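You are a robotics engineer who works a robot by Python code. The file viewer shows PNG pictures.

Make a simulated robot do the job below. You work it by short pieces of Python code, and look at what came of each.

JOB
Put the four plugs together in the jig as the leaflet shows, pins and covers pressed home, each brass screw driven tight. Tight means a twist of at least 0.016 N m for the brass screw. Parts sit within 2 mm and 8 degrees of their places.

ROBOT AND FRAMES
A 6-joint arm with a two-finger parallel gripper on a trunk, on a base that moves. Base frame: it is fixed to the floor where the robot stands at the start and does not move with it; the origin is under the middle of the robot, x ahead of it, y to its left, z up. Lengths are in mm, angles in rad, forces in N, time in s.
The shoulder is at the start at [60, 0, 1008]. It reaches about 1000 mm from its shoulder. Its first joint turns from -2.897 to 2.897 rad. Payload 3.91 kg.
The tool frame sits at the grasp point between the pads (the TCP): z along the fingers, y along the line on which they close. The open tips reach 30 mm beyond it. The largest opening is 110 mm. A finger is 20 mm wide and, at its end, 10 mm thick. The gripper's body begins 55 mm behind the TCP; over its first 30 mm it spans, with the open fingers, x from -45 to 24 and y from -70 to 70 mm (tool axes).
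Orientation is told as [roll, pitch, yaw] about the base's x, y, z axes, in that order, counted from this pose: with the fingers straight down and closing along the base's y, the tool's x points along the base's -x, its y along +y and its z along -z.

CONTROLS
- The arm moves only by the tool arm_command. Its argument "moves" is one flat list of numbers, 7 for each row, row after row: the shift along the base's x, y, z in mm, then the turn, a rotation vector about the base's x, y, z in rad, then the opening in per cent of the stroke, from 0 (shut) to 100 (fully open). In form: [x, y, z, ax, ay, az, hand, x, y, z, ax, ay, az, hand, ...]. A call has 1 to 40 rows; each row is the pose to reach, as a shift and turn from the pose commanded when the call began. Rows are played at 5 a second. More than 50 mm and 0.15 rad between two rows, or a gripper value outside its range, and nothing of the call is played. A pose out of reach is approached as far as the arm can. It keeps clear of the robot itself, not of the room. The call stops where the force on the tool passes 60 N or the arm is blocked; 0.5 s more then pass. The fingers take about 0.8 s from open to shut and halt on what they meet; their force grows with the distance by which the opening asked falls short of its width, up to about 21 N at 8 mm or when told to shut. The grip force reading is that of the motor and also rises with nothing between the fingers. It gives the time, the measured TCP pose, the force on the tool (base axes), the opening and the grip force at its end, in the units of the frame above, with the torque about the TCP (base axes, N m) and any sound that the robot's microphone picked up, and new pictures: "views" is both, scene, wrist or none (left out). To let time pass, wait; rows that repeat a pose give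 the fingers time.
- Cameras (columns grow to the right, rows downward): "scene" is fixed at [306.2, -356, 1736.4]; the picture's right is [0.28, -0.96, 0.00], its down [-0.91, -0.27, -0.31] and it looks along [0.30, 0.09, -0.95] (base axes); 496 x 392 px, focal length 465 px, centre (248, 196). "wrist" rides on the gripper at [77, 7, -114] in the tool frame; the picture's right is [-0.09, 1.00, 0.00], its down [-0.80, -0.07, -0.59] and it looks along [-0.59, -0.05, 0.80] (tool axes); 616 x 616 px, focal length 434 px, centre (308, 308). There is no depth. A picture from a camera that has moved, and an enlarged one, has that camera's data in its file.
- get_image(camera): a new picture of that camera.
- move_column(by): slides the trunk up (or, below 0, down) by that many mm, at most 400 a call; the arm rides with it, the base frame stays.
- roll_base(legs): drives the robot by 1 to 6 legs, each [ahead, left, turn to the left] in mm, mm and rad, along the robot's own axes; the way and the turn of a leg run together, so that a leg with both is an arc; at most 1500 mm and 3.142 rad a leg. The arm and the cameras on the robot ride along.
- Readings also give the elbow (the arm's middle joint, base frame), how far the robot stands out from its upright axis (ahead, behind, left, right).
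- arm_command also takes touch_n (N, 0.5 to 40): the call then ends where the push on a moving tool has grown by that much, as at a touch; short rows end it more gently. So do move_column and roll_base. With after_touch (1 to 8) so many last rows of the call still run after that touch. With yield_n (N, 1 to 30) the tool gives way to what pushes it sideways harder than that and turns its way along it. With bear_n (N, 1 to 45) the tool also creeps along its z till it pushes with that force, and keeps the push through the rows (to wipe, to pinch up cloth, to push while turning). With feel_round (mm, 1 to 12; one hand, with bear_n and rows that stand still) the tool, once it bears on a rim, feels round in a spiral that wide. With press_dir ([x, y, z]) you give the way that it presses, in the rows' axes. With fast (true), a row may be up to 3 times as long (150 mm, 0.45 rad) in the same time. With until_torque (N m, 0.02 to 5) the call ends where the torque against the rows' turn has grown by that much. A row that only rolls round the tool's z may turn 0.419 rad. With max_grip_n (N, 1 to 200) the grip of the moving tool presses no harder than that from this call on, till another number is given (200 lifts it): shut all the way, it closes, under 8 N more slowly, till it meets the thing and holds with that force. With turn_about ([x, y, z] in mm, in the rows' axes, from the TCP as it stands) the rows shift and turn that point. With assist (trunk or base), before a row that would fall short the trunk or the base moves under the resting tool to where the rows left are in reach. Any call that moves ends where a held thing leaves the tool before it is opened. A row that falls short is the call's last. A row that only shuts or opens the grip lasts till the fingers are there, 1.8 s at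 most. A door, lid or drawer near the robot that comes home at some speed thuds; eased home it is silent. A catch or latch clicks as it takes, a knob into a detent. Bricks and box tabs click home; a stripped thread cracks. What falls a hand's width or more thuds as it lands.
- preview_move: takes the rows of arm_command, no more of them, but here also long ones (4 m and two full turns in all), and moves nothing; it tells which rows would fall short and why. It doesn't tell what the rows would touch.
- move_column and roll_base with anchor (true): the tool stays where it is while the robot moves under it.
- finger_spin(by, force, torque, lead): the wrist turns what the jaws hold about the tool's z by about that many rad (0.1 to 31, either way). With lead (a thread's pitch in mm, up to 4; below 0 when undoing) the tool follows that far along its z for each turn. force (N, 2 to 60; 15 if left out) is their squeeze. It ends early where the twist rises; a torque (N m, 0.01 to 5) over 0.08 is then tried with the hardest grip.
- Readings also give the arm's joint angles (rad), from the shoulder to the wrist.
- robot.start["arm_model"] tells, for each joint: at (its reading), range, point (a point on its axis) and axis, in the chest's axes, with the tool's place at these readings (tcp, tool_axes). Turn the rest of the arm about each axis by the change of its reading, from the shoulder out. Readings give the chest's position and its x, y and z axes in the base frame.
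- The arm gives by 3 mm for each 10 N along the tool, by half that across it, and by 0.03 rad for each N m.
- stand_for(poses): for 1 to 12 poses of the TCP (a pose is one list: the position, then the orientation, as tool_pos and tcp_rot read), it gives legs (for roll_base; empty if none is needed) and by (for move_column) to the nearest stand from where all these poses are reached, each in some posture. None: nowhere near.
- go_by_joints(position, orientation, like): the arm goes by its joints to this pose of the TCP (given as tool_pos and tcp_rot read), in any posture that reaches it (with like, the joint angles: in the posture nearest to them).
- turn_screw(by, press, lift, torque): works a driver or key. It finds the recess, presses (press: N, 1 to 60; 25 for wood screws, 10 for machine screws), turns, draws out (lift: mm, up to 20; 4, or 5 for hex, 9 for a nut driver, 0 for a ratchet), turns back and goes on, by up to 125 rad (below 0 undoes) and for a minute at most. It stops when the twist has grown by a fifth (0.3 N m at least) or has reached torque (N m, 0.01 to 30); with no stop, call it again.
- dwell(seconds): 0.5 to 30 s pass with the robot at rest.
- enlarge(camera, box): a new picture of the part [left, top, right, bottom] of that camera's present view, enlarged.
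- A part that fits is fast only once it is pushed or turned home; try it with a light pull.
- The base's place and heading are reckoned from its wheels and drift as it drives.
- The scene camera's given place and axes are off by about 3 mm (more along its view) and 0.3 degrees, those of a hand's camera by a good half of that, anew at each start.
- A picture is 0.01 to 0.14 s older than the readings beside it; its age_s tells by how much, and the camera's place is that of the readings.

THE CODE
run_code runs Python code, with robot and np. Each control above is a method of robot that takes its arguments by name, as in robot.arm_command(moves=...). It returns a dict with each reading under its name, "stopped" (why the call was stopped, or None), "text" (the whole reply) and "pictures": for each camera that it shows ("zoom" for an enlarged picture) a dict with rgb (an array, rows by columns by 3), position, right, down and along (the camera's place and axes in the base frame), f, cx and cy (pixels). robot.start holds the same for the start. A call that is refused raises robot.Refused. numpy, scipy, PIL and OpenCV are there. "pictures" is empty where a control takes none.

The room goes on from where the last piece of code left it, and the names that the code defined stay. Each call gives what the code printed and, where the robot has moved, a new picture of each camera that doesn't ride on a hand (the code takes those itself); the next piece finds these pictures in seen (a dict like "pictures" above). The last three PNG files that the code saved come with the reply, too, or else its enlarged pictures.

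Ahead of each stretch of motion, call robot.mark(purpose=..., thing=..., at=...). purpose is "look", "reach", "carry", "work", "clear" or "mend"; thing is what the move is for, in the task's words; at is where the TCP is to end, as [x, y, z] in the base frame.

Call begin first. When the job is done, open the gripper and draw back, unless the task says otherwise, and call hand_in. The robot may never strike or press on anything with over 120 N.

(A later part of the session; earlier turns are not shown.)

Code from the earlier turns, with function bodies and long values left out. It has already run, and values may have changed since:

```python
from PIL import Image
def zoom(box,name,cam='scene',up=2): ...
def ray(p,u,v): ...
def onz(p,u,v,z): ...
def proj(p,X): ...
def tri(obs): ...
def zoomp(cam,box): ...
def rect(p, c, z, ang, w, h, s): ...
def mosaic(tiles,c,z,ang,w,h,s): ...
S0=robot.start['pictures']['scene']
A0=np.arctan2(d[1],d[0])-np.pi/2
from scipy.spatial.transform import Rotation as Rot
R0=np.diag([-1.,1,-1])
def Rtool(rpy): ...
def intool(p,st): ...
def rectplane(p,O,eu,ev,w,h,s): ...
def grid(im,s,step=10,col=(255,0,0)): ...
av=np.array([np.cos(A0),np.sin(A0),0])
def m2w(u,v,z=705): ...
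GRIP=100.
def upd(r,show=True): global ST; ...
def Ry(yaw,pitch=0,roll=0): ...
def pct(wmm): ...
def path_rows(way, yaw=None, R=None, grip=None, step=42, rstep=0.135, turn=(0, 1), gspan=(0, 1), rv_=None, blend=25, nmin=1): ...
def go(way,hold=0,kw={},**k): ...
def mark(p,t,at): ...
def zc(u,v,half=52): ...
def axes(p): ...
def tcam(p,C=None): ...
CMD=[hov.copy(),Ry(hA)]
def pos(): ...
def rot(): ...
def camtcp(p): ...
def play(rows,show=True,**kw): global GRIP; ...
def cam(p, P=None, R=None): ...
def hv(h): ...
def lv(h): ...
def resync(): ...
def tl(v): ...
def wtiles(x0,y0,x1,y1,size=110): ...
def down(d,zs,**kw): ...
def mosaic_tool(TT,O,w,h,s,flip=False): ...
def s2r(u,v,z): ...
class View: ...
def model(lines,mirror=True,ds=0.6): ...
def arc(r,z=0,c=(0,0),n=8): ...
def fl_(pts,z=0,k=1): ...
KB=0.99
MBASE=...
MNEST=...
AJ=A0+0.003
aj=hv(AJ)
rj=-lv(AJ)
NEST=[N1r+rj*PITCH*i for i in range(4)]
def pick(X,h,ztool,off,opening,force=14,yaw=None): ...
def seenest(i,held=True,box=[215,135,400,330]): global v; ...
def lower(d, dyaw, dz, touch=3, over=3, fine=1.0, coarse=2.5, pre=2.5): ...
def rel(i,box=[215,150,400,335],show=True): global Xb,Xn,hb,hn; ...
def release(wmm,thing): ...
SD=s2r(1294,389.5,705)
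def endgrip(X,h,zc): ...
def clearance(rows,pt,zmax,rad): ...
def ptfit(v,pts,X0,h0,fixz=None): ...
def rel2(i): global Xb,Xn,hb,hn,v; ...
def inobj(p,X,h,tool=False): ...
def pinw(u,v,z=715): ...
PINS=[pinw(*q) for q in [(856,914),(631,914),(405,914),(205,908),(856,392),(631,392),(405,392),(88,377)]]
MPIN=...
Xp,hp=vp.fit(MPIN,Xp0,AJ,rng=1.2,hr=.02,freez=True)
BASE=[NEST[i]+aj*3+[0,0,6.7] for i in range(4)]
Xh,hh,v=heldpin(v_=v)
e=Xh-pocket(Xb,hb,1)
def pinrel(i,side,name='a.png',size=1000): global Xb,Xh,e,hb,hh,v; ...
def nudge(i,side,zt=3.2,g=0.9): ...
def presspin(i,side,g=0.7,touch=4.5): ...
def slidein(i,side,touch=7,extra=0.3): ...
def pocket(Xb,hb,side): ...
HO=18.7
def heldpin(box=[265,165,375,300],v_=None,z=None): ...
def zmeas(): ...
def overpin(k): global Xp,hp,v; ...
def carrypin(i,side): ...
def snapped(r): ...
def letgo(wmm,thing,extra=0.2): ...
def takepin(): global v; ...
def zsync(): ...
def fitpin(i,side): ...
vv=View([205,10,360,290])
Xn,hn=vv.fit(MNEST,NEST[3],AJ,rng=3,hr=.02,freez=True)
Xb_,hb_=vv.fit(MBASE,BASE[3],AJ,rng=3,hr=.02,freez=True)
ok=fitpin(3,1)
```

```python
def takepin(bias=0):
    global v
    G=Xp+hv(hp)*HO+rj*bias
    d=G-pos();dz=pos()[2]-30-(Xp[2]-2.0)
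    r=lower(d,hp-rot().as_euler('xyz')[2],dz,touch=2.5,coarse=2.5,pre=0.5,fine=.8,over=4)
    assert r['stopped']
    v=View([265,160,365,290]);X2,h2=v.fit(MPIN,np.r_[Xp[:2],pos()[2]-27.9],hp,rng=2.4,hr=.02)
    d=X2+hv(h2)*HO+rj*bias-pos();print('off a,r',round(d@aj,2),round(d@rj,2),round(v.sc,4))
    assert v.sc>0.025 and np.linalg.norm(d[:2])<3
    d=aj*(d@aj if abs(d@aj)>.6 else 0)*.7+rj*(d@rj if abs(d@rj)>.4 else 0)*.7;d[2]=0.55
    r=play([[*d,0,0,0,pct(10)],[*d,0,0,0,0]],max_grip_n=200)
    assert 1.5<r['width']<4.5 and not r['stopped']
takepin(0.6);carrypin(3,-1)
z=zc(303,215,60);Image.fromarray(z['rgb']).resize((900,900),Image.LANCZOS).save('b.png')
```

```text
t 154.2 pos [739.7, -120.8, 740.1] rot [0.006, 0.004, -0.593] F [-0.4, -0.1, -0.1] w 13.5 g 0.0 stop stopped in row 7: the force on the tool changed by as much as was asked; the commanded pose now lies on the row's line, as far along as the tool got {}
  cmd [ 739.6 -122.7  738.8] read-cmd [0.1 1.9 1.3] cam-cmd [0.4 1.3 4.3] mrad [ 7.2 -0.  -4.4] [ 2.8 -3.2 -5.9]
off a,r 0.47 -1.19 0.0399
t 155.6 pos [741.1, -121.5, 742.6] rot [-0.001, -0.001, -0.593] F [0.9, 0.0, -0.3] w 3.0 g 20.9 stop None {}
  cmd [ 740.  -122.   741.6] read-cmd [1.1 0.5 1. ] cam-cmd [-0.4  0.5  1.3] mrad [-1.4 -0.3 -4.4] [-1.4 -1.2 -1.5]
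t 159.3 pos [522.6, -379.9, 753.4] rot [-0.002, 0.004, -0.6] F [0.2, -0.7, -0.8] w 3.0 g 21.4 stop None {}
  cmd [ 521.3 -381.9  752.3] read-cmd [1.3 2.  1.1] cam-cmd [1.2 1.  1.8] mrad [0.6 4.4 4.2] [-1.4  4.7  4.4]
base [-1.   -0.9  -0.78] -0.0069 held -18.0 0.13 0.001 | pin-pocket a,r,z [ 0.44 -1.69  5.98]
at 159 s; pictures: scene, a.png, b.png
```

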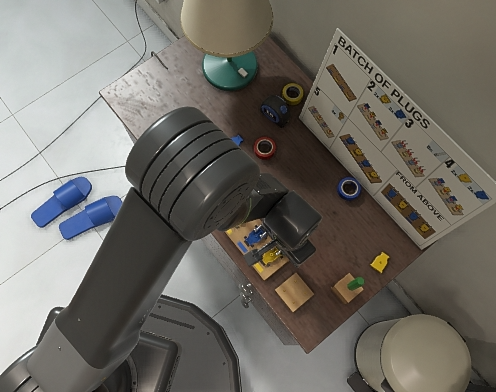

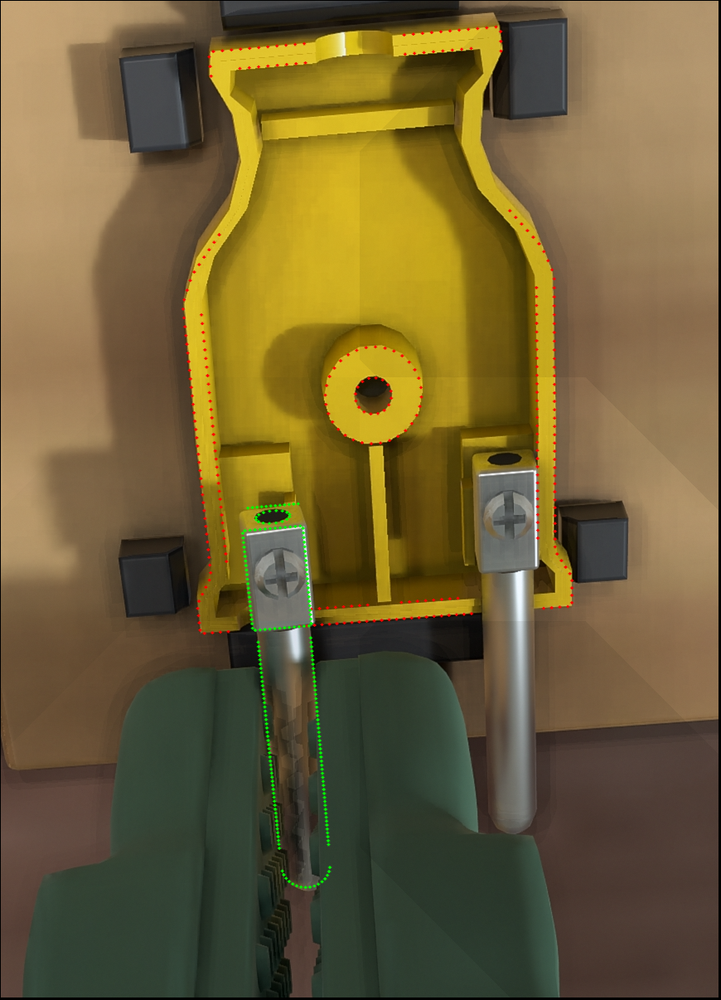

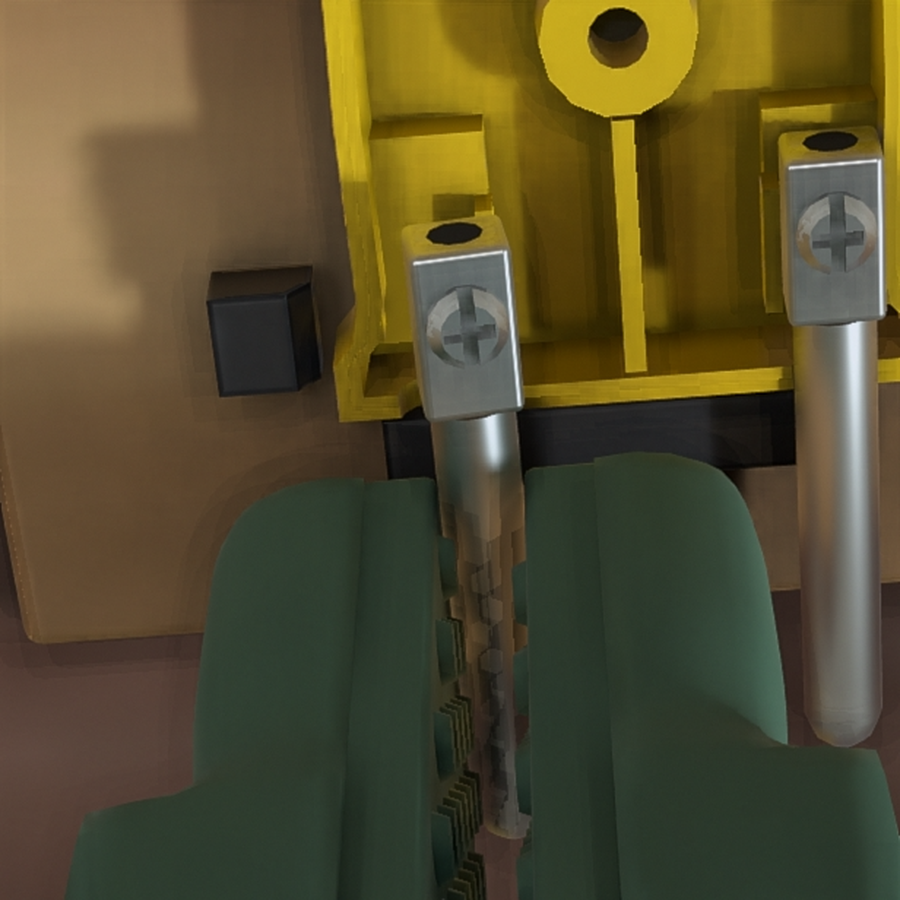

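```python
ok=fitpin(3,-1)
```

```text
t 159.8 pos [523.0, -382.5, 750.0] rot [0.0, 0.004, -0.599] F [0.2, 0.0, 0.6] w 3.0 g 20.9 stop None {}
  cmd [ 520.5 -382.6  749.5] read-cmd [2.5 0.1 0.5] cam-cmd [1.9 0.3 3.3] mrad [2.3 3.3 5.2] [-0.5  4.   3.5]
base [-0.65 -0.4  -0.76] 0.0038 held -17.96 0.15 0.001 | pin-pocket a,r,z [0.11 0.06 3.18]
t 161.6 pos [522.5, -381.5, 747.8] rot [0.0, 0.004, -0.599] F [0.2, 0.2, -0.2] w 3.0 g 20.8 stop stopped in row 6: the force on the tool changed by as much as was asked; the commanded pose now lies on the row's line, as far along as the tool got {}
  cmd [ 520.5 -382.5  743. ] read-cmd [2.  1.  4.8] cam-cmd [0.7 0.  7. ] mrad [2.3 3.3 5.2] [0.6 5.1 2.1]
[0.01, 0.01, 0.01]
base [-0.81 -0.69 -0.22] 0.0022 held -18.0 0.12 0.001 | pin-pocket a,r,z [ 0.01 -0.34  1.55]
NO SNAP
at 162 s; pictures: scene, a.png
```

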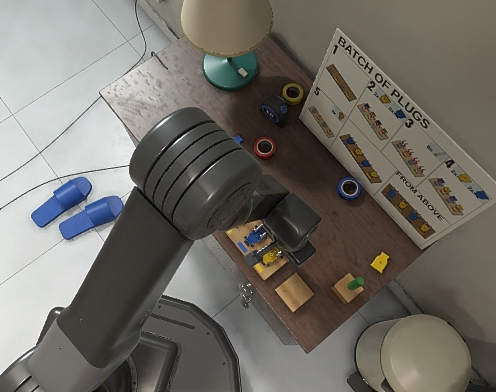

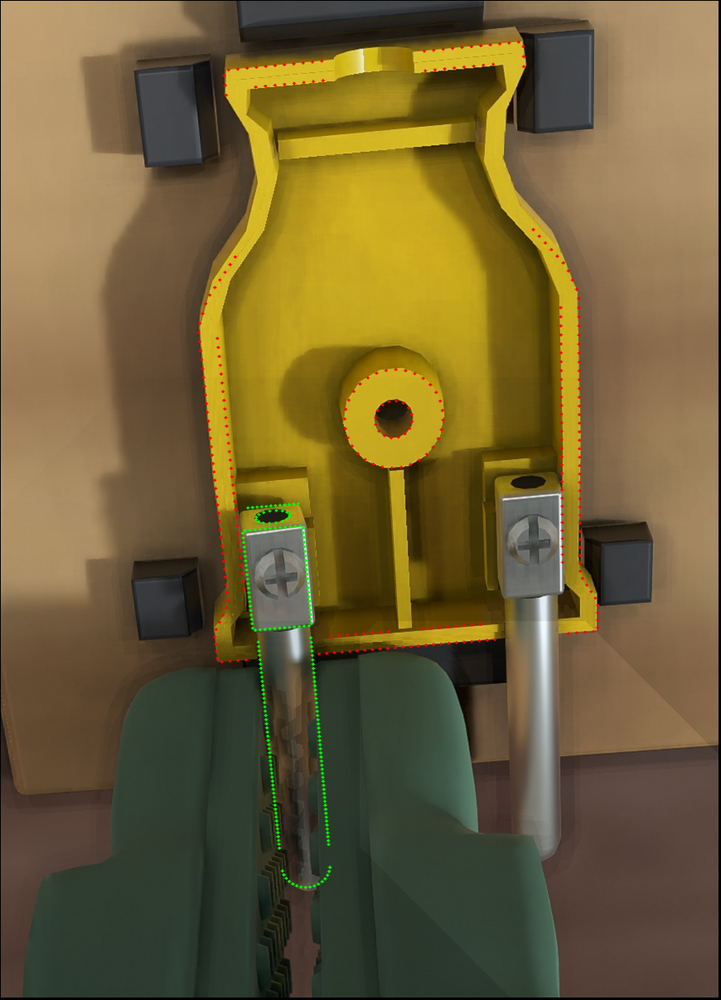

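```python
d=rj*0.4+aj*0.45
r=play([[d[0],d[1],0,0,0,0,GRIP]]+[[d[0],d[1],-z,0,0,0,GRIP] for z in np.arange(.6,5.2,.65)],touch_n=5)
if r['stopped']: zsync()
print(r['torque']);pinrel(3,-1)
```

```text
t 163.6 pos [520.1, -382.3, 746.5] rot [0.0, 0.004, -0.602] F [-0.5, -0.6, 0.3] w 3.0 g 21.6 stop stopped in row 8: the force on the tool changed by as much as was asked; the commanded pose now lies on the row's line, as far along as the tool got {}
  cmd [ 520.6 -383.1  743.3] read-cmd [-0.5  0.8  3.2] cam-cmd [-0.6  0.5  4.3] mrad [2.3 3.3 2.2] [-1.   6.5  5.1]
[-0.01, 0.0, -0.03]
base [-0.19 -0.71 -0.19] -0.0025 held -18.01 0.11 0.001 | pin-pocket a,r,z [-0.03  0.35 -0.38]
at 164 s; pictures: scene, a.png
```

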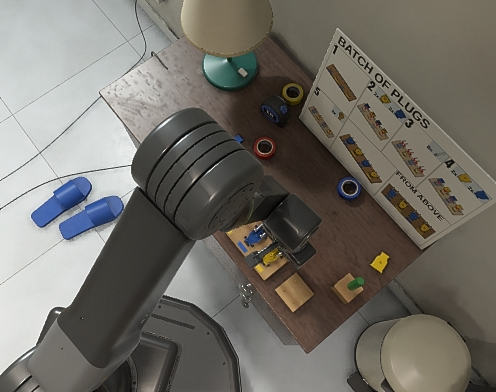

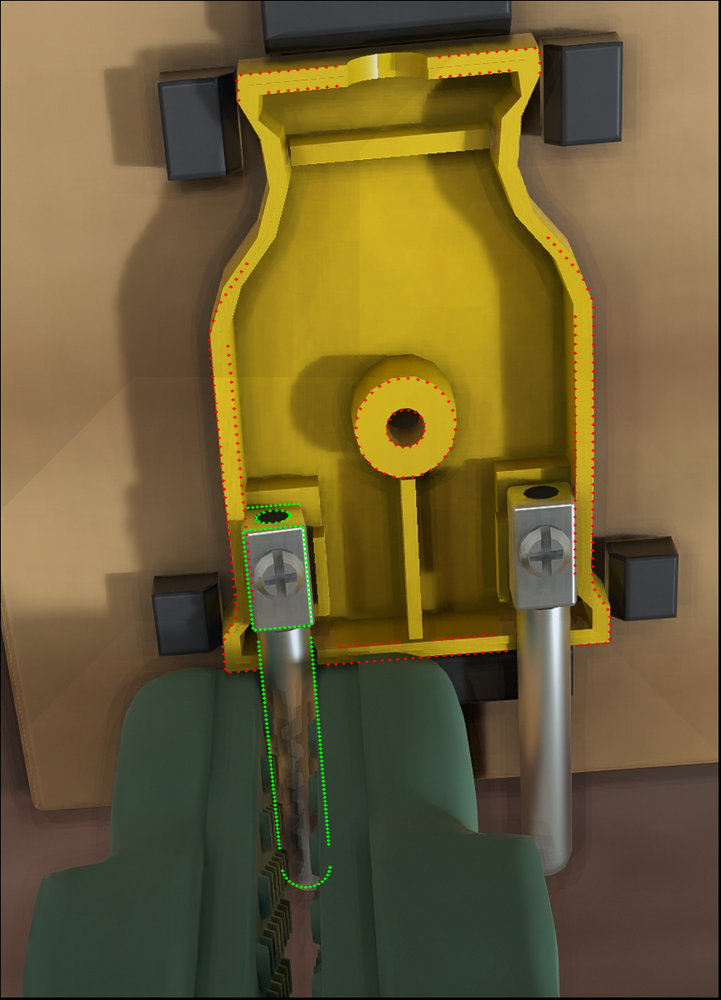

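```python
d=-rj*0.3
r=play([[d[0],d[1],0,0,0,0,GRIP]]+[[d[0],d[1],-z,0,0,0,GRIP] for z in (.8,1.6,2.2,2.7,2.7,2.7)])
print(r['torque']);pinrel(3,-1,name=None)
z=zc(320,205,60);Image.fromarray(z['rgb']).resize((1100,1100),Image.LANCZOS).save('b.png')
```

```text
t 165.0 pos [521.0, -381.0, 744.9] rot [-0.002, 0.008, -0.6] F [-1.9, -1.7, 6.7] w 3.0 g 21.4 stop None {'mean force': [-1.02, -0.54, 6.49], 'heard': 'snap'}
  cmd [ 520.8 -382.9  743.8] read-cmd [0.2 1.9 1.1] cam-cmd [-0.2  0.2  2.7] mrad [2.9 7.7 4.2] [1.  8.6 4.1]
[0.0, 0.13, 0.05]
base [-0.25 -0.69 -2.11] -0.0025 held -17.76 0.23 0.001 | pin-pocket a,r,z [ 0.28  0.15 -1.16]
at 165 s; pictures: scene, b.png
```

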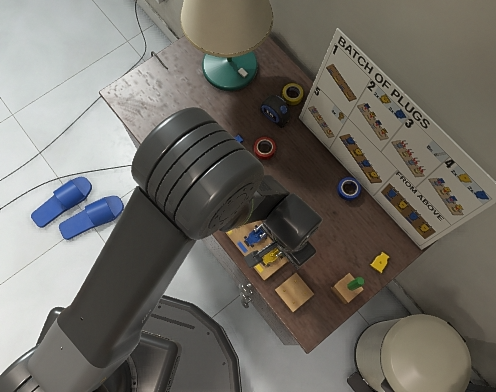

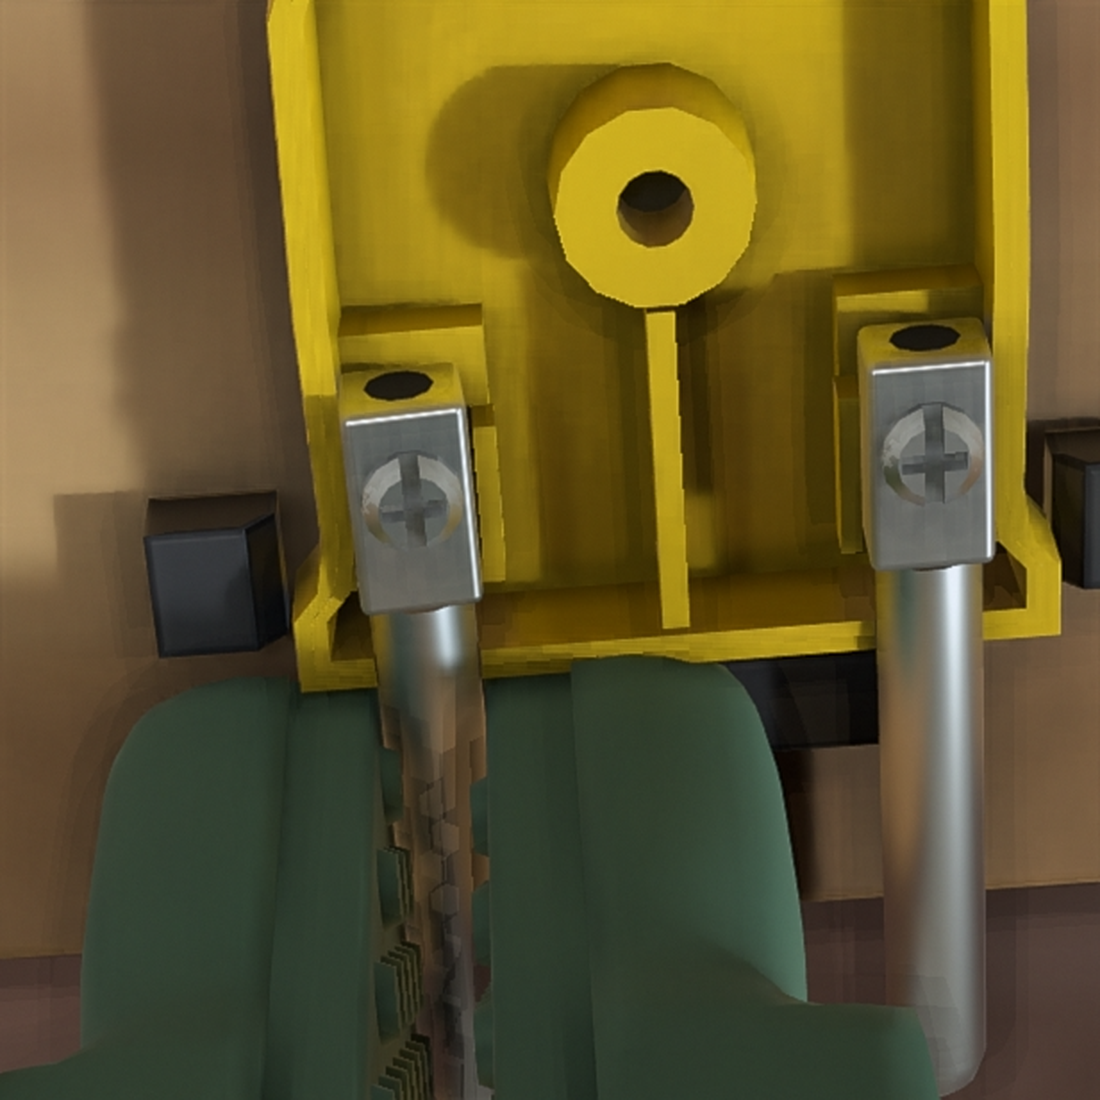

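```python
letgo(8,'pin',extra=0.0)
vv=View([245,60,410,300]);Xb,hb=vv.fit(MBASE,BASE[3],AJ,rng=3,hr=.02,freez=True);Xn,hn=vv.fit(MNEST,NEST[3],AJ,rng=3,hr=.02,freez=True)
print('base-nest',(Xb-Xn)@aj-3,(Xb-Xn)@rj,(Xb-Xn)[2])
for sd in (1,-1):
    Xh,hh=vv.fit(MPIN,pocket(Xb,hb,sd),AJ,rng=2,hr=.02);print(sd,(Xh-pocket(Xb,hb,sd))@aj,(Xh-pocket(Xb,hb,sd))@rj,hh-hb)
vv.show('a.png',1100)
bl=onz(S0,299.5,117.5,700);br=onz(S0,422,249,700);d=ray(S0,336,27);ed=(br-bl)/np.linalg.norm(br-bl)
t=((bl-S0['position'])@ed)/(d@ed);tp=S0['position']+d*t
print(bl,br,tp,(tp-bl)@av,tp[2]-700)
COV={'cbA':(m2w(209,594),A0+np.pi/2+0.115),'cbB':(m2w(437,337),A0+np.pi),'cyA':(m2w(632,372),A0-0.145),'cyB':(m2w(1304,187),A0-np.pi+0.25)}
for k_,uv in [('cbA',(209,594)),('cbB',(437,337)),('cyA',(632,372)),('cyB',(1304,187))]:
    COV[k_]=(s2r(*uv,707),COV[k_][1]);print(k_,COV[k_])
print((bl-m2w(1304,187))@av)
```

```text
t 166.1 pos [520.8, -382.3, 747.0] rot [0.004, 0.0, -0.608] F [-0.2, 0.5, 0.8] w 7.2 g 0.1 stop None {'mean force': [-0.02, 0.23, 0.16]}
  cmd [ 520.8 -382.9  746.5] read-cmd [0.  0.6 0.5] cam-cmd [-0.2  0.2  1.3] mrad [ 3.3 -2.3 -3.8] [ 2.6 -3.2 -4.3]
base-nest -0.25234865989378674 -0.49858959999396485 6.727703299640325
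1 -0.3189705855755381 0.03381757514416703 0.00606300305974139
-1 -0.28148618291148203 -0.006138306969001695 0.00797019056799042
[ 860.36112701 -328.14883935  700.        ] [ 617.02307579 -675.14409862  700.        ] [ 899.63034452 -355.68724112 1004.47484931] 47.962846364411924 304.47484930635005
cbA (array([700.98303373, -33.95416806, 707.        ]), np.float64(1.0746261730346938))
cbB (array([ 740.25124623, -198.72888535,  707.        ]), np.float64(2.5304224998295903))
cyA (array([ 670.94910153, -267.56575431,  707.        ]), np.float64(-0.7561701537602029))
cyB (array([ 555.5277398 , -591.25303826,  707.        ]), np.float64(-3.502762807349996))
96.50280308229125
at 166 s; pictures: scene, a.png
```

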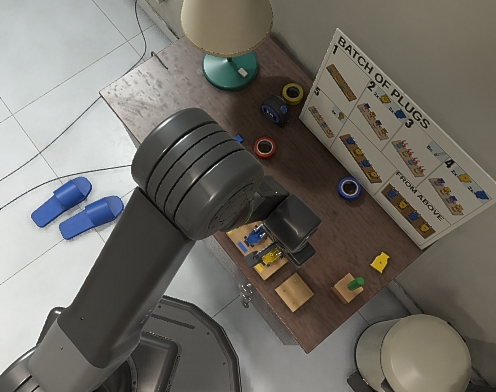

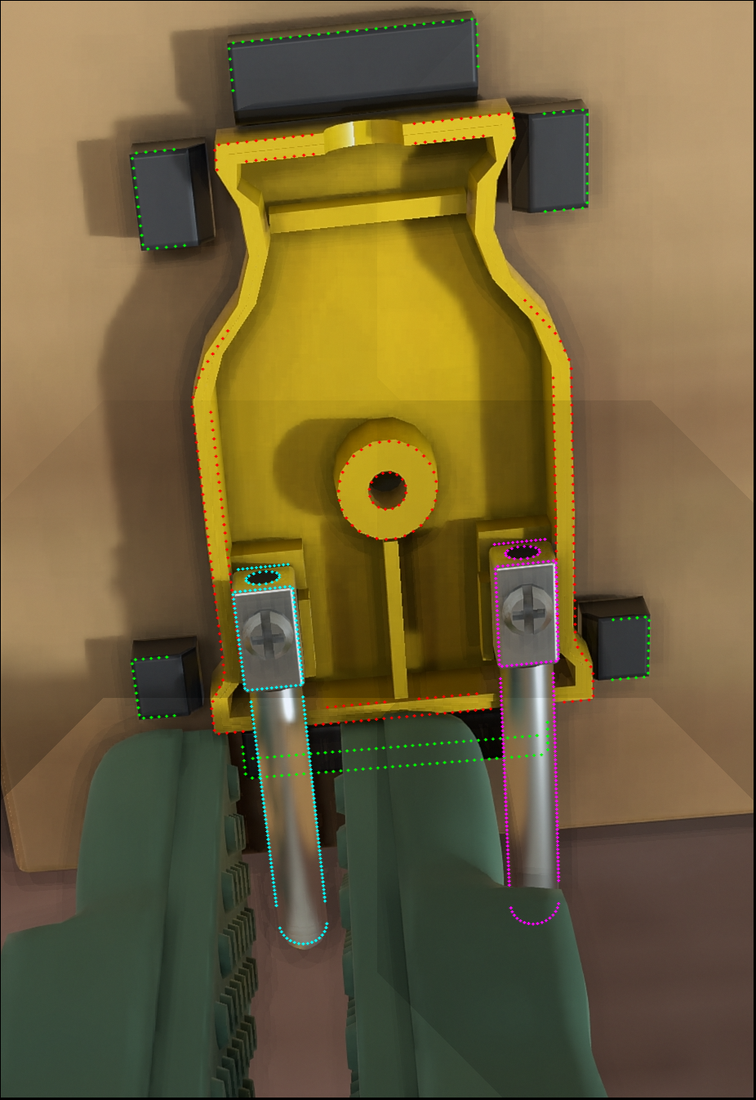

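```python
BASEM={3:(Xb-Xn,hb-hn)}
HB=np.array([[x,y,z] for x in np.linspace(-25,24,5) for y in np.linspace(-70,70,15) for z in(-55,-70,-85,-100)]+[[-45,y,z] for y in(-20,0,20) for z in(-55,-70,-85,-100)]+[[47*np.cos(t),47*np.sin(t),z] for t in np.linspace(0,6.28,24) for z in(-100,-120,-140)]+[[x,y,z] for x in(65,85,101) for y in(-6,21) for z in(-106,-126,-142)])
def checkrows(rows,sd=True):
    o=[]
    for q in rows:
        Rm=(Rot.from_rotvec(q[3:6])*rot()).as_matrix()@R0;P=pos()+q[:3]+HB@Rm.T
        s_=np.hypot(np.maximum(np.linalg.norm(P[:,:2]-SD[:2],axis=1)-9.5,0),np.maximum(P[:,2]-853,0)).min()
        lf=((COV['cyB'][0]@av+94.5+(P[:,2]-700)*0.155)-P@av).min()
        la=(np.linalg.norm(P[:,:2]-[932,-132],axis=1)-98).min()
        o.append((s_,lf,la))
    o=np.array(o).min(0);print('clear of driver, leaflet, lamp',np.round(o));return o
def yawnow(): return rot().as_euler('xyz')[2]
def turnto(yaw,dyaw):
    # the turn of about dyaw that ends upright at yaw
    R=Ry(yaw)*rot().inv();base=Rot.from_rotvec([0,0,dyaw]);err=(base.inv()*R).as_rotvec()
    return np.array([0,0,dyaw+err[2]])
X,h=COV['cyB'];G=X+hv(h)*1.0;G[2]=731
mark('reach','yellow cover',G)
p=pos()
rows=path_rows([p+[0,0,28],G-rj*80+[0,0,42]-aj*6,G+[0,0,32],G+[0,0,18]],rv_=turnto(h,h-yawnow()),turn=(0.08,0.85),grip=pct(42),gspan=(0.2,0.6),step=35,rstep=.145)
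print(len(rows),robot.preview_move(moves=[float(x) for q in rows for x in q])['text'])
o=checkrows(rows);assert o.min()>12
r=play(rows)
v=View([240,150,380,295]);v.show('a.png')
Image.fromarray(grid(rect(v.p,X,707,h,50,56,18)[0],18,5)).save('b.png')
```

```text
30 every row is in reach
clear of driver, leaflet, lamp [ 40.  16. 297.]
t 172.5 pos [555.9, -589.0, 749.7] rot [0.0, -0.006, 2.781] F [-0.5, 0.1, 0.2] w 42.3 g 0.0 stop None {}
  cmd [ 554.6 -590.9  749. ] read-cmd [1.3 1.9 0.7] cam-cmd [1.7 1.  1.4] mrad [2.1 5.6 0.6] [5.  6.5 2. ]
at 173 s; pictures: scene, a.png, b.png
```

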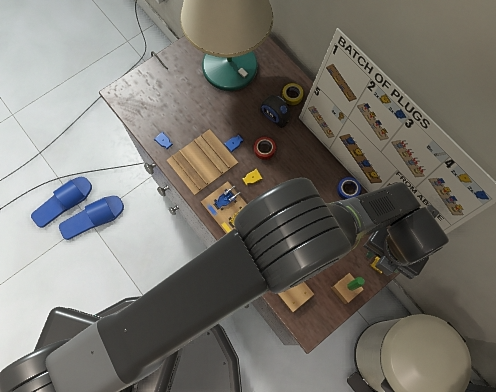

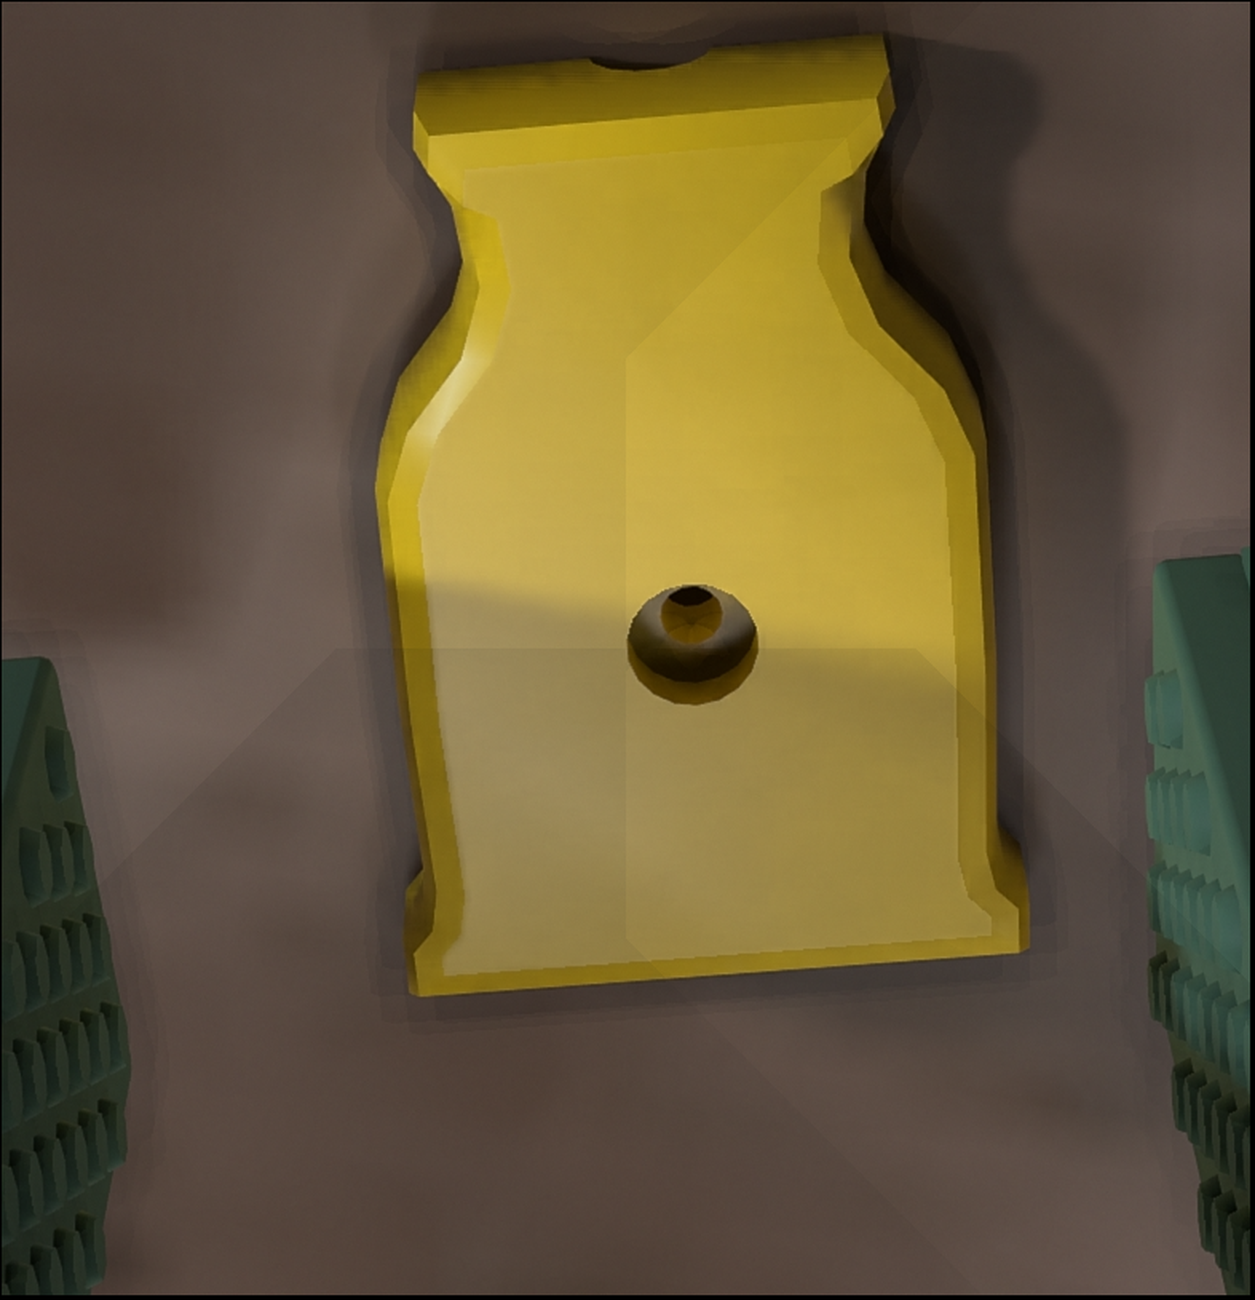

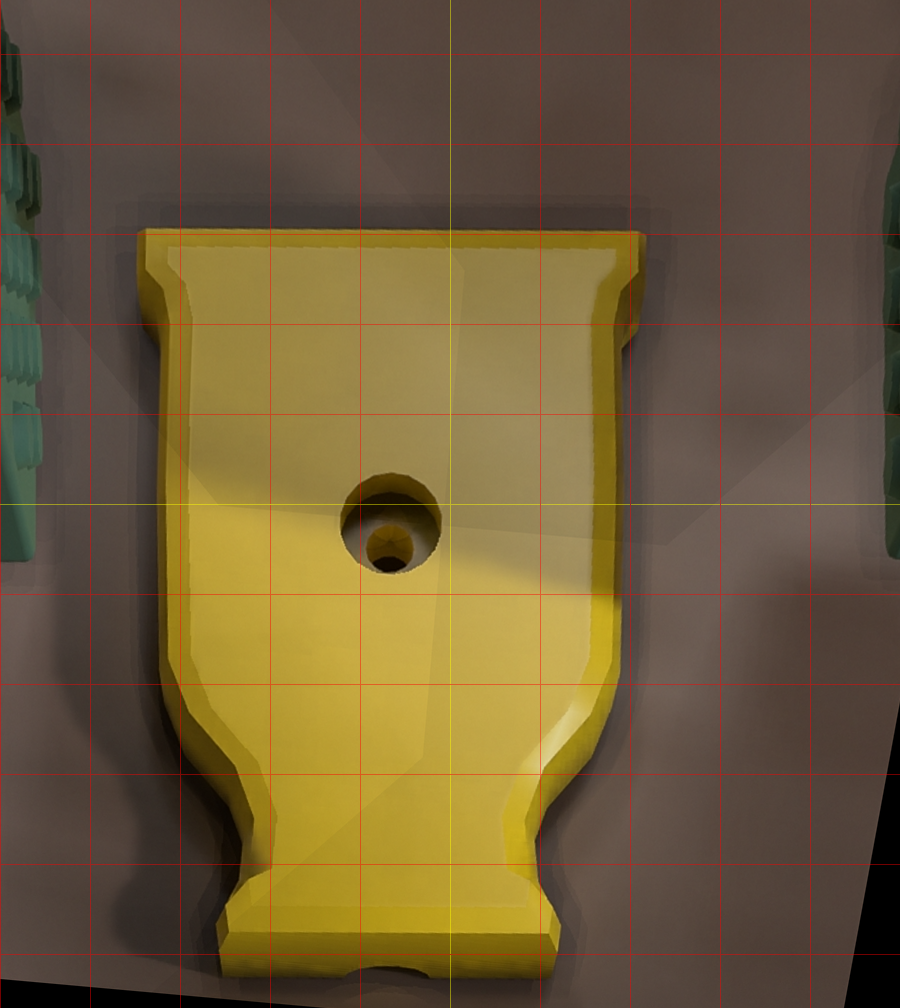

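```python
HC=6.6
MCOV=model([arc(2.8),[(15.3,0,0),(15.3,12,0)],[(11,11.15,0),(-7,11.15,0)],[(-21.25,0,0),(-21.25,7.5,0)],[(16.8,0,-.9),(16.8,13.6,-.9)],[(11,12.55,-.9),(-7,12.55,-.9)],[(-22.45,0,-.9),(-22.45,8.9,-.9)],[(-23.2,3,-HC),(-23.2,9.5,-HC)],[(10,13.05,-3),(-7,13.05,-3)]])
Xc,hc=v.fit(MCOV,X-[0,0,0.3],h,rng=5,hr=.04,freez=True);print(Xc-X,hc-h,v.sc);v.show('a.png',900)
```

```text
[-0.06092092 -3.50199159  0.2055599 ] -0.005438762342415693 0.0426953493739931
at 173 s; pictures: a.png
```

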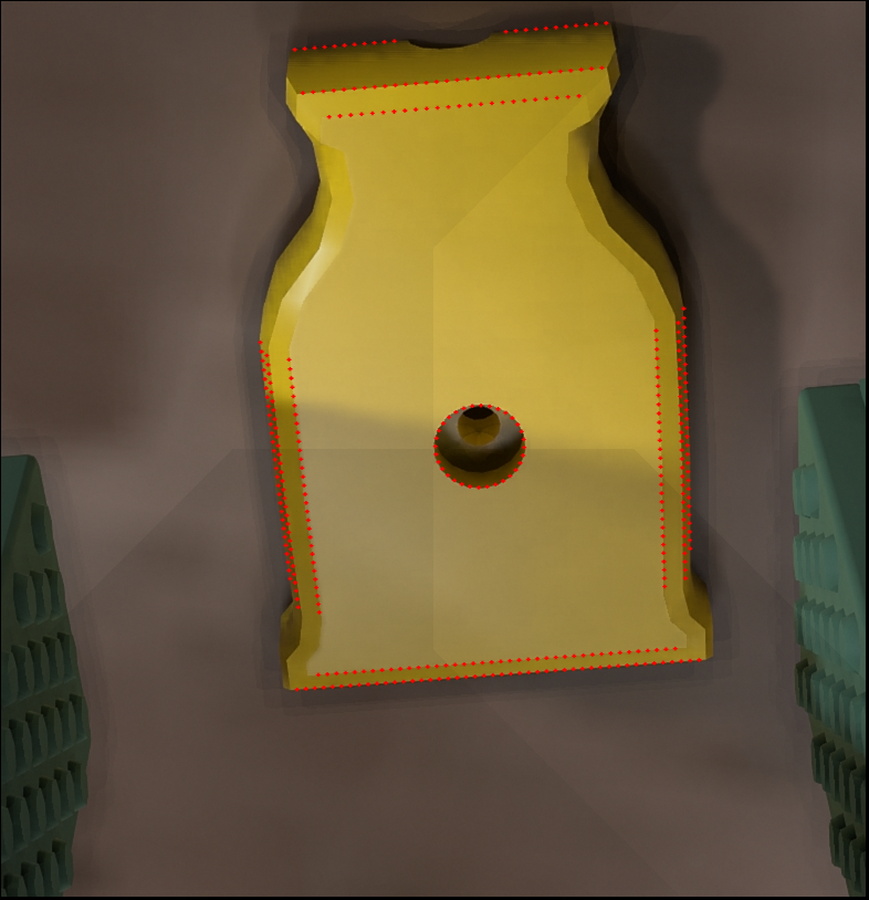

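```python
def pick(X,h,ztool,off,opening,force=14):
    G=X+hv(h)*off;G[2]=X[2]+ztool
    rows=path_rows([G+[0,0,8],G],yaw=h,grip=pct(opening),step=10,turn=(0,.7),gspan=(0,.6))
    rows+=[rows[-1]]+[rows[-1][:6]+[0]]
    return play(rows,max_grip_n=force)
r=pick(Xc,hc,24.3,0.5,38,force=200)
def heldcov(vv=None):
    vv=View([250,170,370,310]) if vv is None else vv
    y=yawnow();X,h=vv.fit(MCOV,pos()-hv(y)*0.5-[0,0,24.3],y,rng=2.4,hr=.02,freez=True,zr=1.5)
    return X,h,vv
Xh,hh,v=heldcov();print('held',(Xh-pos())@hv(hc),(Xh-pos())@lv(hc),(Xh-pos())[2],hh-yawnow(),v.sc)
tipa=[(9.2+25.3+2.05*np.cos(t),9.42+1.97*np.sin(t),0) for t in np.linspace(-1.5,1.5,9)]
MPLUG=model([fl_([(-21.7,9.65),(-23.45,9.65),(-23.45,3)],0,KB),fl_([(-22.3,3),(-22.3,8)],0,KB),[(27,11.39,0),(33,11.39,0)],[(27,7.45,0),(33,7.45,0)],tipa],ds=.4)
def tocover(i,via,dyaw):
    y0=yawnow();rvv=turnto(AJ-(hh-y0),dyaw)
    T=BASE[i]+[0,0,HC+5.8]+Rot.from_rotvec(rvv).apply(pos()-Xh)
    mark('carry','cover',T-[0,0,5.8])
    rows=path_rows([pos()+[0,0,32]]+via+[T+[0,0,16],T],rv_=rvv,turn=(0.12,0.88),step=35,rstep=.145)
    o=checkrows(rows);assert o.min()>12
    return play(rows)
def covrel(i,name='a.png'):
    global v,Xn,hn,Xb,hb,Xh,hh,e
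    v=View([235,95,385,335])
    Xn,hn=v.fit(MNEST,NEST[i],AJ,rng=3.2,hr=.02,freez=True)
    Xb,hb=v.fit(MPLUG,Xn+aj*3+[0,0,6.75],hn,rng=0.8,hr=.02)
    Xh,hh,_=heldcov(v);e=Xh-Xb-[0,0,HC]
    print('nest',np.round(Xn-NEST[i],2),'base-nest',np.round([(Xb-Xn)@aj-3,(Xb-Xn)@rj],2),round(hb-hn,4),'held z',round((Xh-pos())[2],2),'| cover-base a,r,z',np.round([e@aj,e@rj,e[2]],2),round(hh-hb,4))
    v.show(name,1200)
r=tocover(3,[pos()-rj*80+[0,0,48]-aj*6],2.89)
covrel(3)
```

```text
t 174.2 pos [555.6, -593.5, 731.1] rot [-0.002, -0.001, 2.774] F [0.7, -0.6, 0.2] w 26.6 g 20.5 stop None {'mean force': [-0.18, -0.04, -0.07]}
  cmd [ 555.  -594.6  731.5] read-cmd [ 0.6  1.1 -0.4] cam-cmd [ 0.8  1.1 -0.1] mrad [ 2.2  0.2 -1. ] [ 3.1  2.2 -1.2]
held -0.9585889452290168 -0.05246952660559988 -23.58054017934353 -0.0016524761126079923 0.04024558164765889
clear of driver, leaflet, lamp [ 41.  12. 302.]
t 180.7 pos [506.9, -358.7, 755.5] rot [-0.002, 0.002, -0.612] F [-0.4, -0.2, -0.5] w 26.6 g 21.0 stop None {}
  cmd [ 504.6 -359.3  754.7] read-cmd [2.3 0.6 0.8] cam-cmd [ 1.6 -0.4  0.8] mrad [-0.5  2.8 -5.5] [-2.3  1.4 -4.3]
nest [-1.51 -0.43 -0.32] base-nest [-0.39 -0.7 ] 0.0037 held z -23.86 | cover-base a,r,z [ 1.54 -0.56  5.79] -0.0091
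at 181 s; pictures: scene, a.png
```

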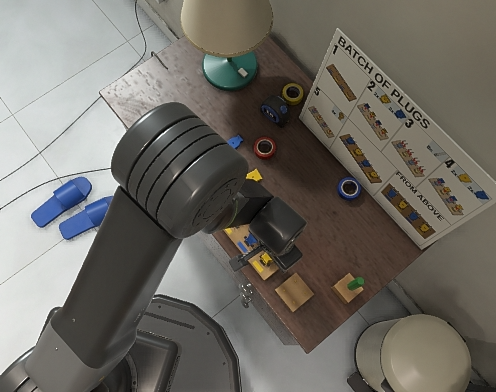

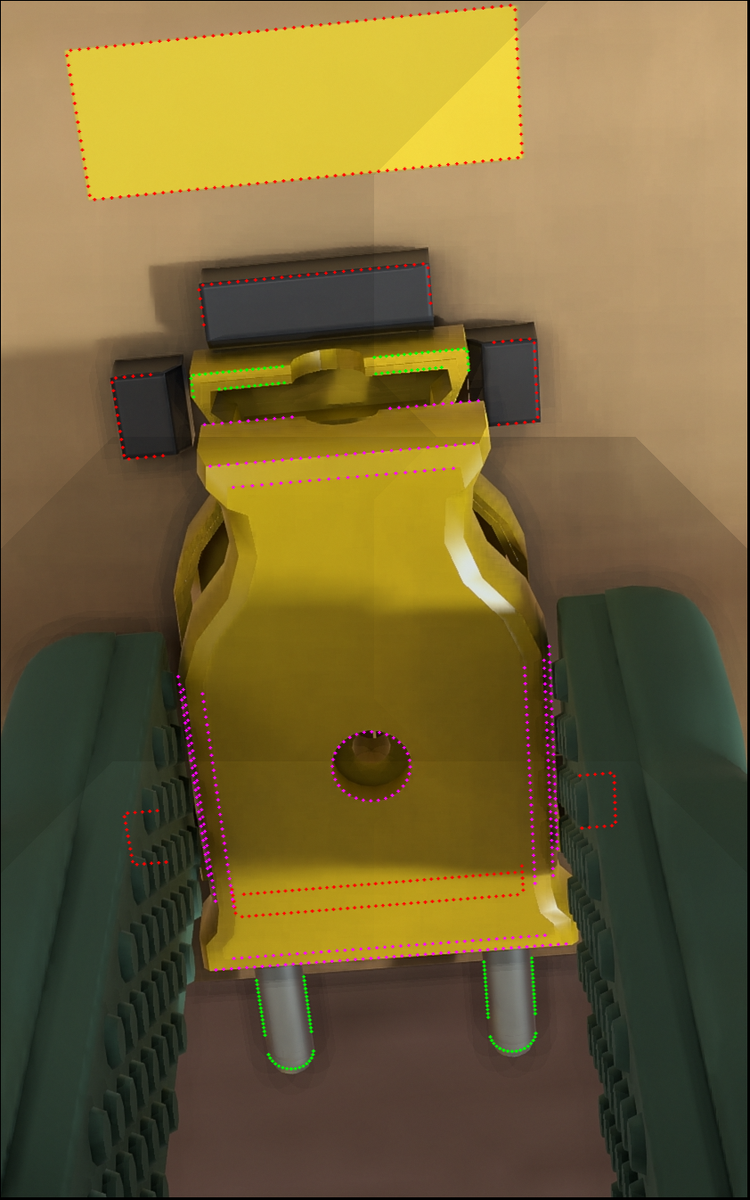

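```python
def covnudge(i,zt=3.6,g=0.75):
    d=-e*g;d[2]=min(0,zt-e[2])
    play([[*d,0,0,(hb-hh)*.8,GRIP]]);covrel(i)
covnudge(3)
```

```text
t 181.4 pos [504.3, -357.3, 753.0] rot [0.001, 0.003, -0.602] F [-0.3, 0.2, -0.5] w 26.6 g 20.9 stop None {}
  cmd [ 503.4 -359.   752.5] read-cmd [0.9 1.7 0.5] cam-cmd [0.2 0.9 2.6] mrad [ 2.5  1.9 -2.7] [-0.7  1.2 -3.4]
nest [-1.07 -0.83  0.  ] base-nest [-0.5  -0.72] 0.0089 held z -23.77 | cover-base a,r,z [-0.13 -0.24  3.37] -0.0029
at 181 s; pictures: scene, a.png
```

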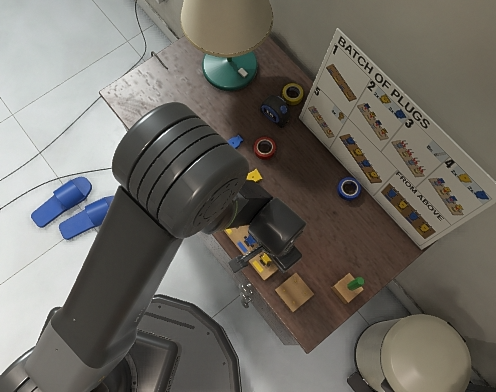

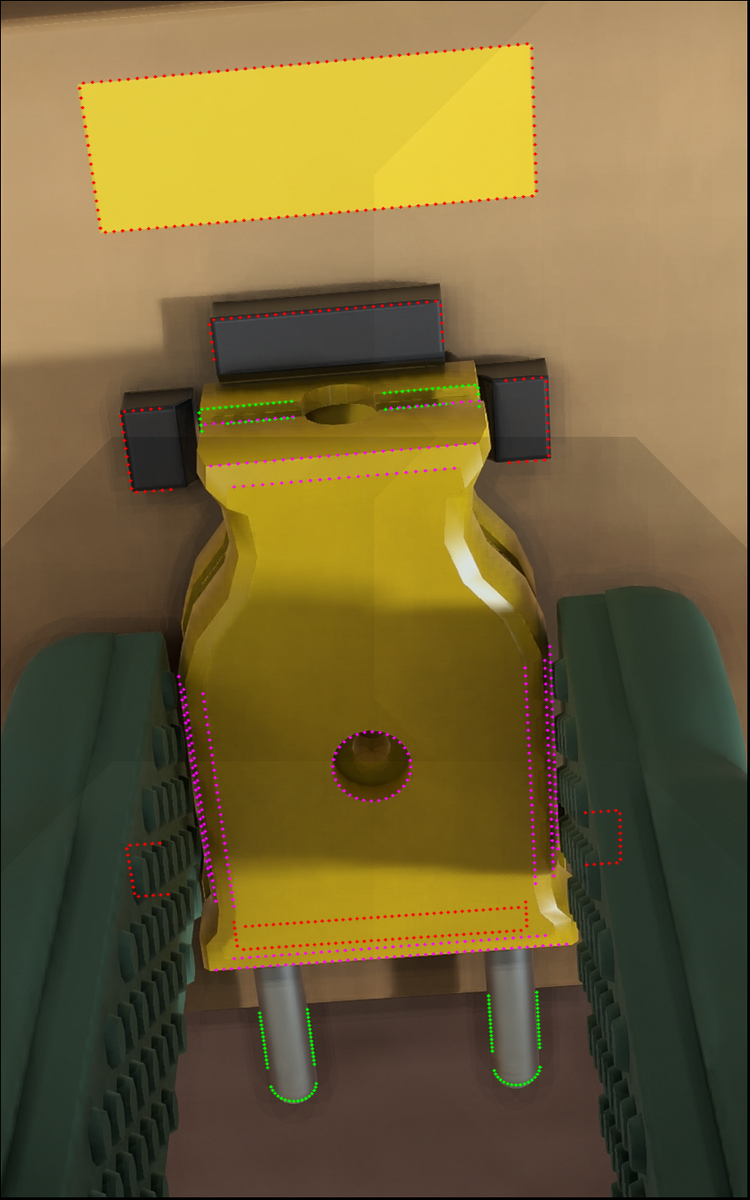

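```python
def covpress(i,touch=12,g=0.4):
    mark('work','cover',pos()-[0,0,e[2]])
    d=-e*g;z0=max(e[2]-0.8,0.6)
    zs=list(np.linspace(0,z0,int(np.ceil(z0/1.3))+1)[1:])+list(np.arange(z0+.9,e[2]+touch*.35+2.5,.9))
    r=play([[d[0],d[1],-z,0,0,0,GRIP] for z in zs],touch_n=touch)
    if r['stopped']: CMD[0][2]=zmeas()-0.3*max(0,r['ft_force'][2])
    print(r['torque']);covrel(i);return r
r=covpress(3)
```

```text
t 183.7 pos [504.5, -358.6, 749.9] rot [-0.001, 0.003, -0.602] F [-1.1, -0.9, 1.3] w 26.6 g 21.0 stop stopped in row 9: the force on the tool changed by as much as was asked; the commanded pose now lies on the row's line, as far along as the tool got {'heard': 'snap'}
  cmd [ 503.4 -359.1  742.7] read-cmd [1.1 0.5 7.2] cam-cmd [1.2 0.6 8.5] mrad [ 0.9  3.  -2.7] [-2.   2.  -4.5]
[-0.05, 0.02, -0.02]
nest [-1.24 -0.59  0.15] base-nest [-1.16 -0.76] 0.0046 held z -23.9 | cover-base a,r,z [0.97 0.02 0.25] -0.0051
at 184 s; pictures: scene, a.png
```

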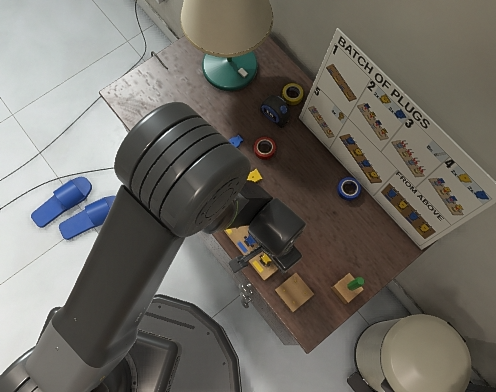

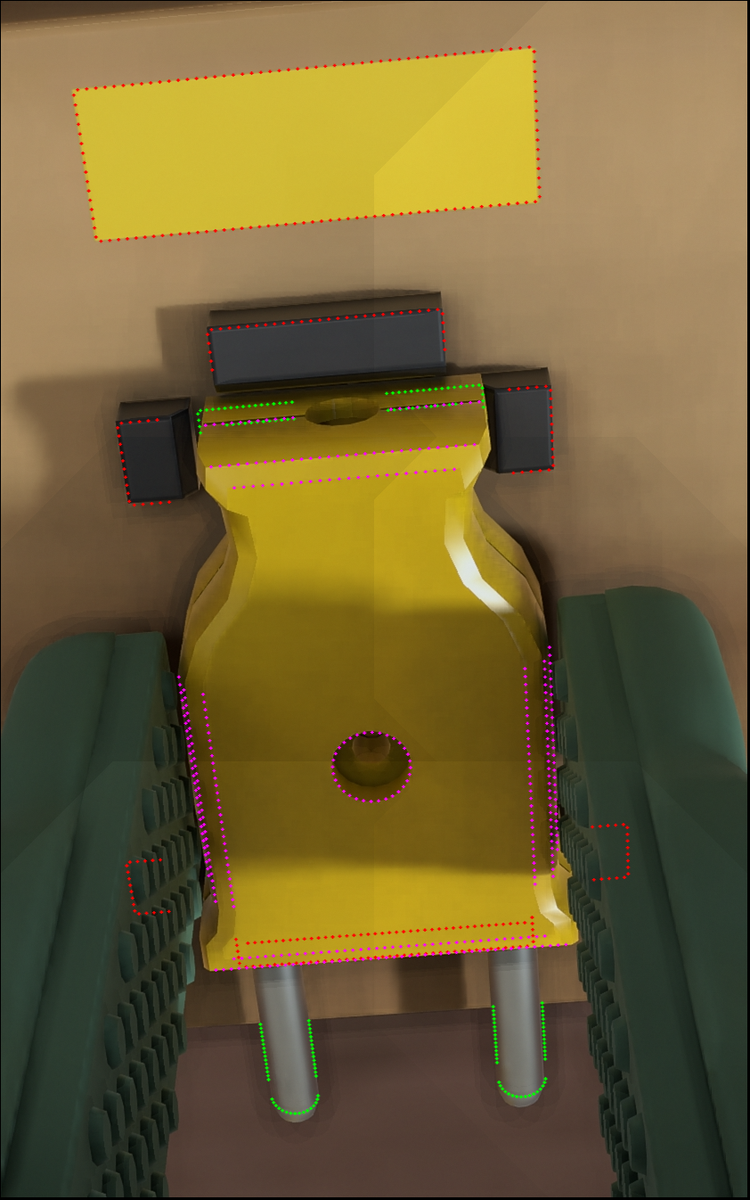

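```python
def overcov(name,dyaw,via=[]):
    global v,Xc,hc
    X,h=COV[name];G=X+hv(h)*0.5;G[2]=731
    mark('reach',('yellow' if name[1]=='y' else 'blue')+' cover',G)
    p=pos()
    rows=path_rows([p+[0,0,22]]+via+[G+[0,0,40],G+[0,0,16]],rv_=turnto(h,dyaw),turn=(0.1,0.88),grip=pct(42),gspan=(0.2,0.6),step=35,rstep=.145)
    o=checkrows(rows);assert o.min()>12
    r=play(rows)
    v=View([240,145,380,295])
    Xc,hc=v.fit(MCOV,X-[0,0,0.3],h,rng=5,hr=.04,freez=True);print(Xc-X,hc-h,v.sc);v.show('b.png',700)
letgo(35,'cover')
z=zc(308,230,90);Image.fromarray(z['rgb']).resize((1000,1000),Image.LANCZOS).save('a.png')
overcov('cyA',COV['cyA'][1]-yawnow())
```

```text
t 184.7 pos [506.2, -357.7, 749.7] rot [-0.001, 0.004, -0.602] F [-0.8, 0.2, -0.5] w 34.7 g 0.1 stop None {'mean force': [-0.01, -0.37, 0.12]}
  cmd [ 503.4 -359.1  750.4] read-cmd [ 2.8  1.4 -0.7] cam-cmd [1.1 1.5 0.6] mrad [ 1.4  3.9 -2.7] [-0.4  3.7 -5.7]
clear of driver, leaflet, lamp [ 93. 154. 122.]
t 186.9 pos [672.6, -266.1, 747.9] rot [0.0, 0.0, -0.755] F [-0.1, 0.3, -0.6] w 41.5 g 0.0 stop None {}
  cmd [ 671.3 -267.9  747. ] read-cmd [1.3 1.8 0.9] cam-cmd [0.  1.1 2.5] mrad [-0.  -0.   1.2] [-0.4 -4.   1.2]
[-0.36661668 -2.37765884 -0.5428426 ] -0.014686722270192076 0.034370009368093535
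at 187 s; pictures: scene, a.png, b.png
```

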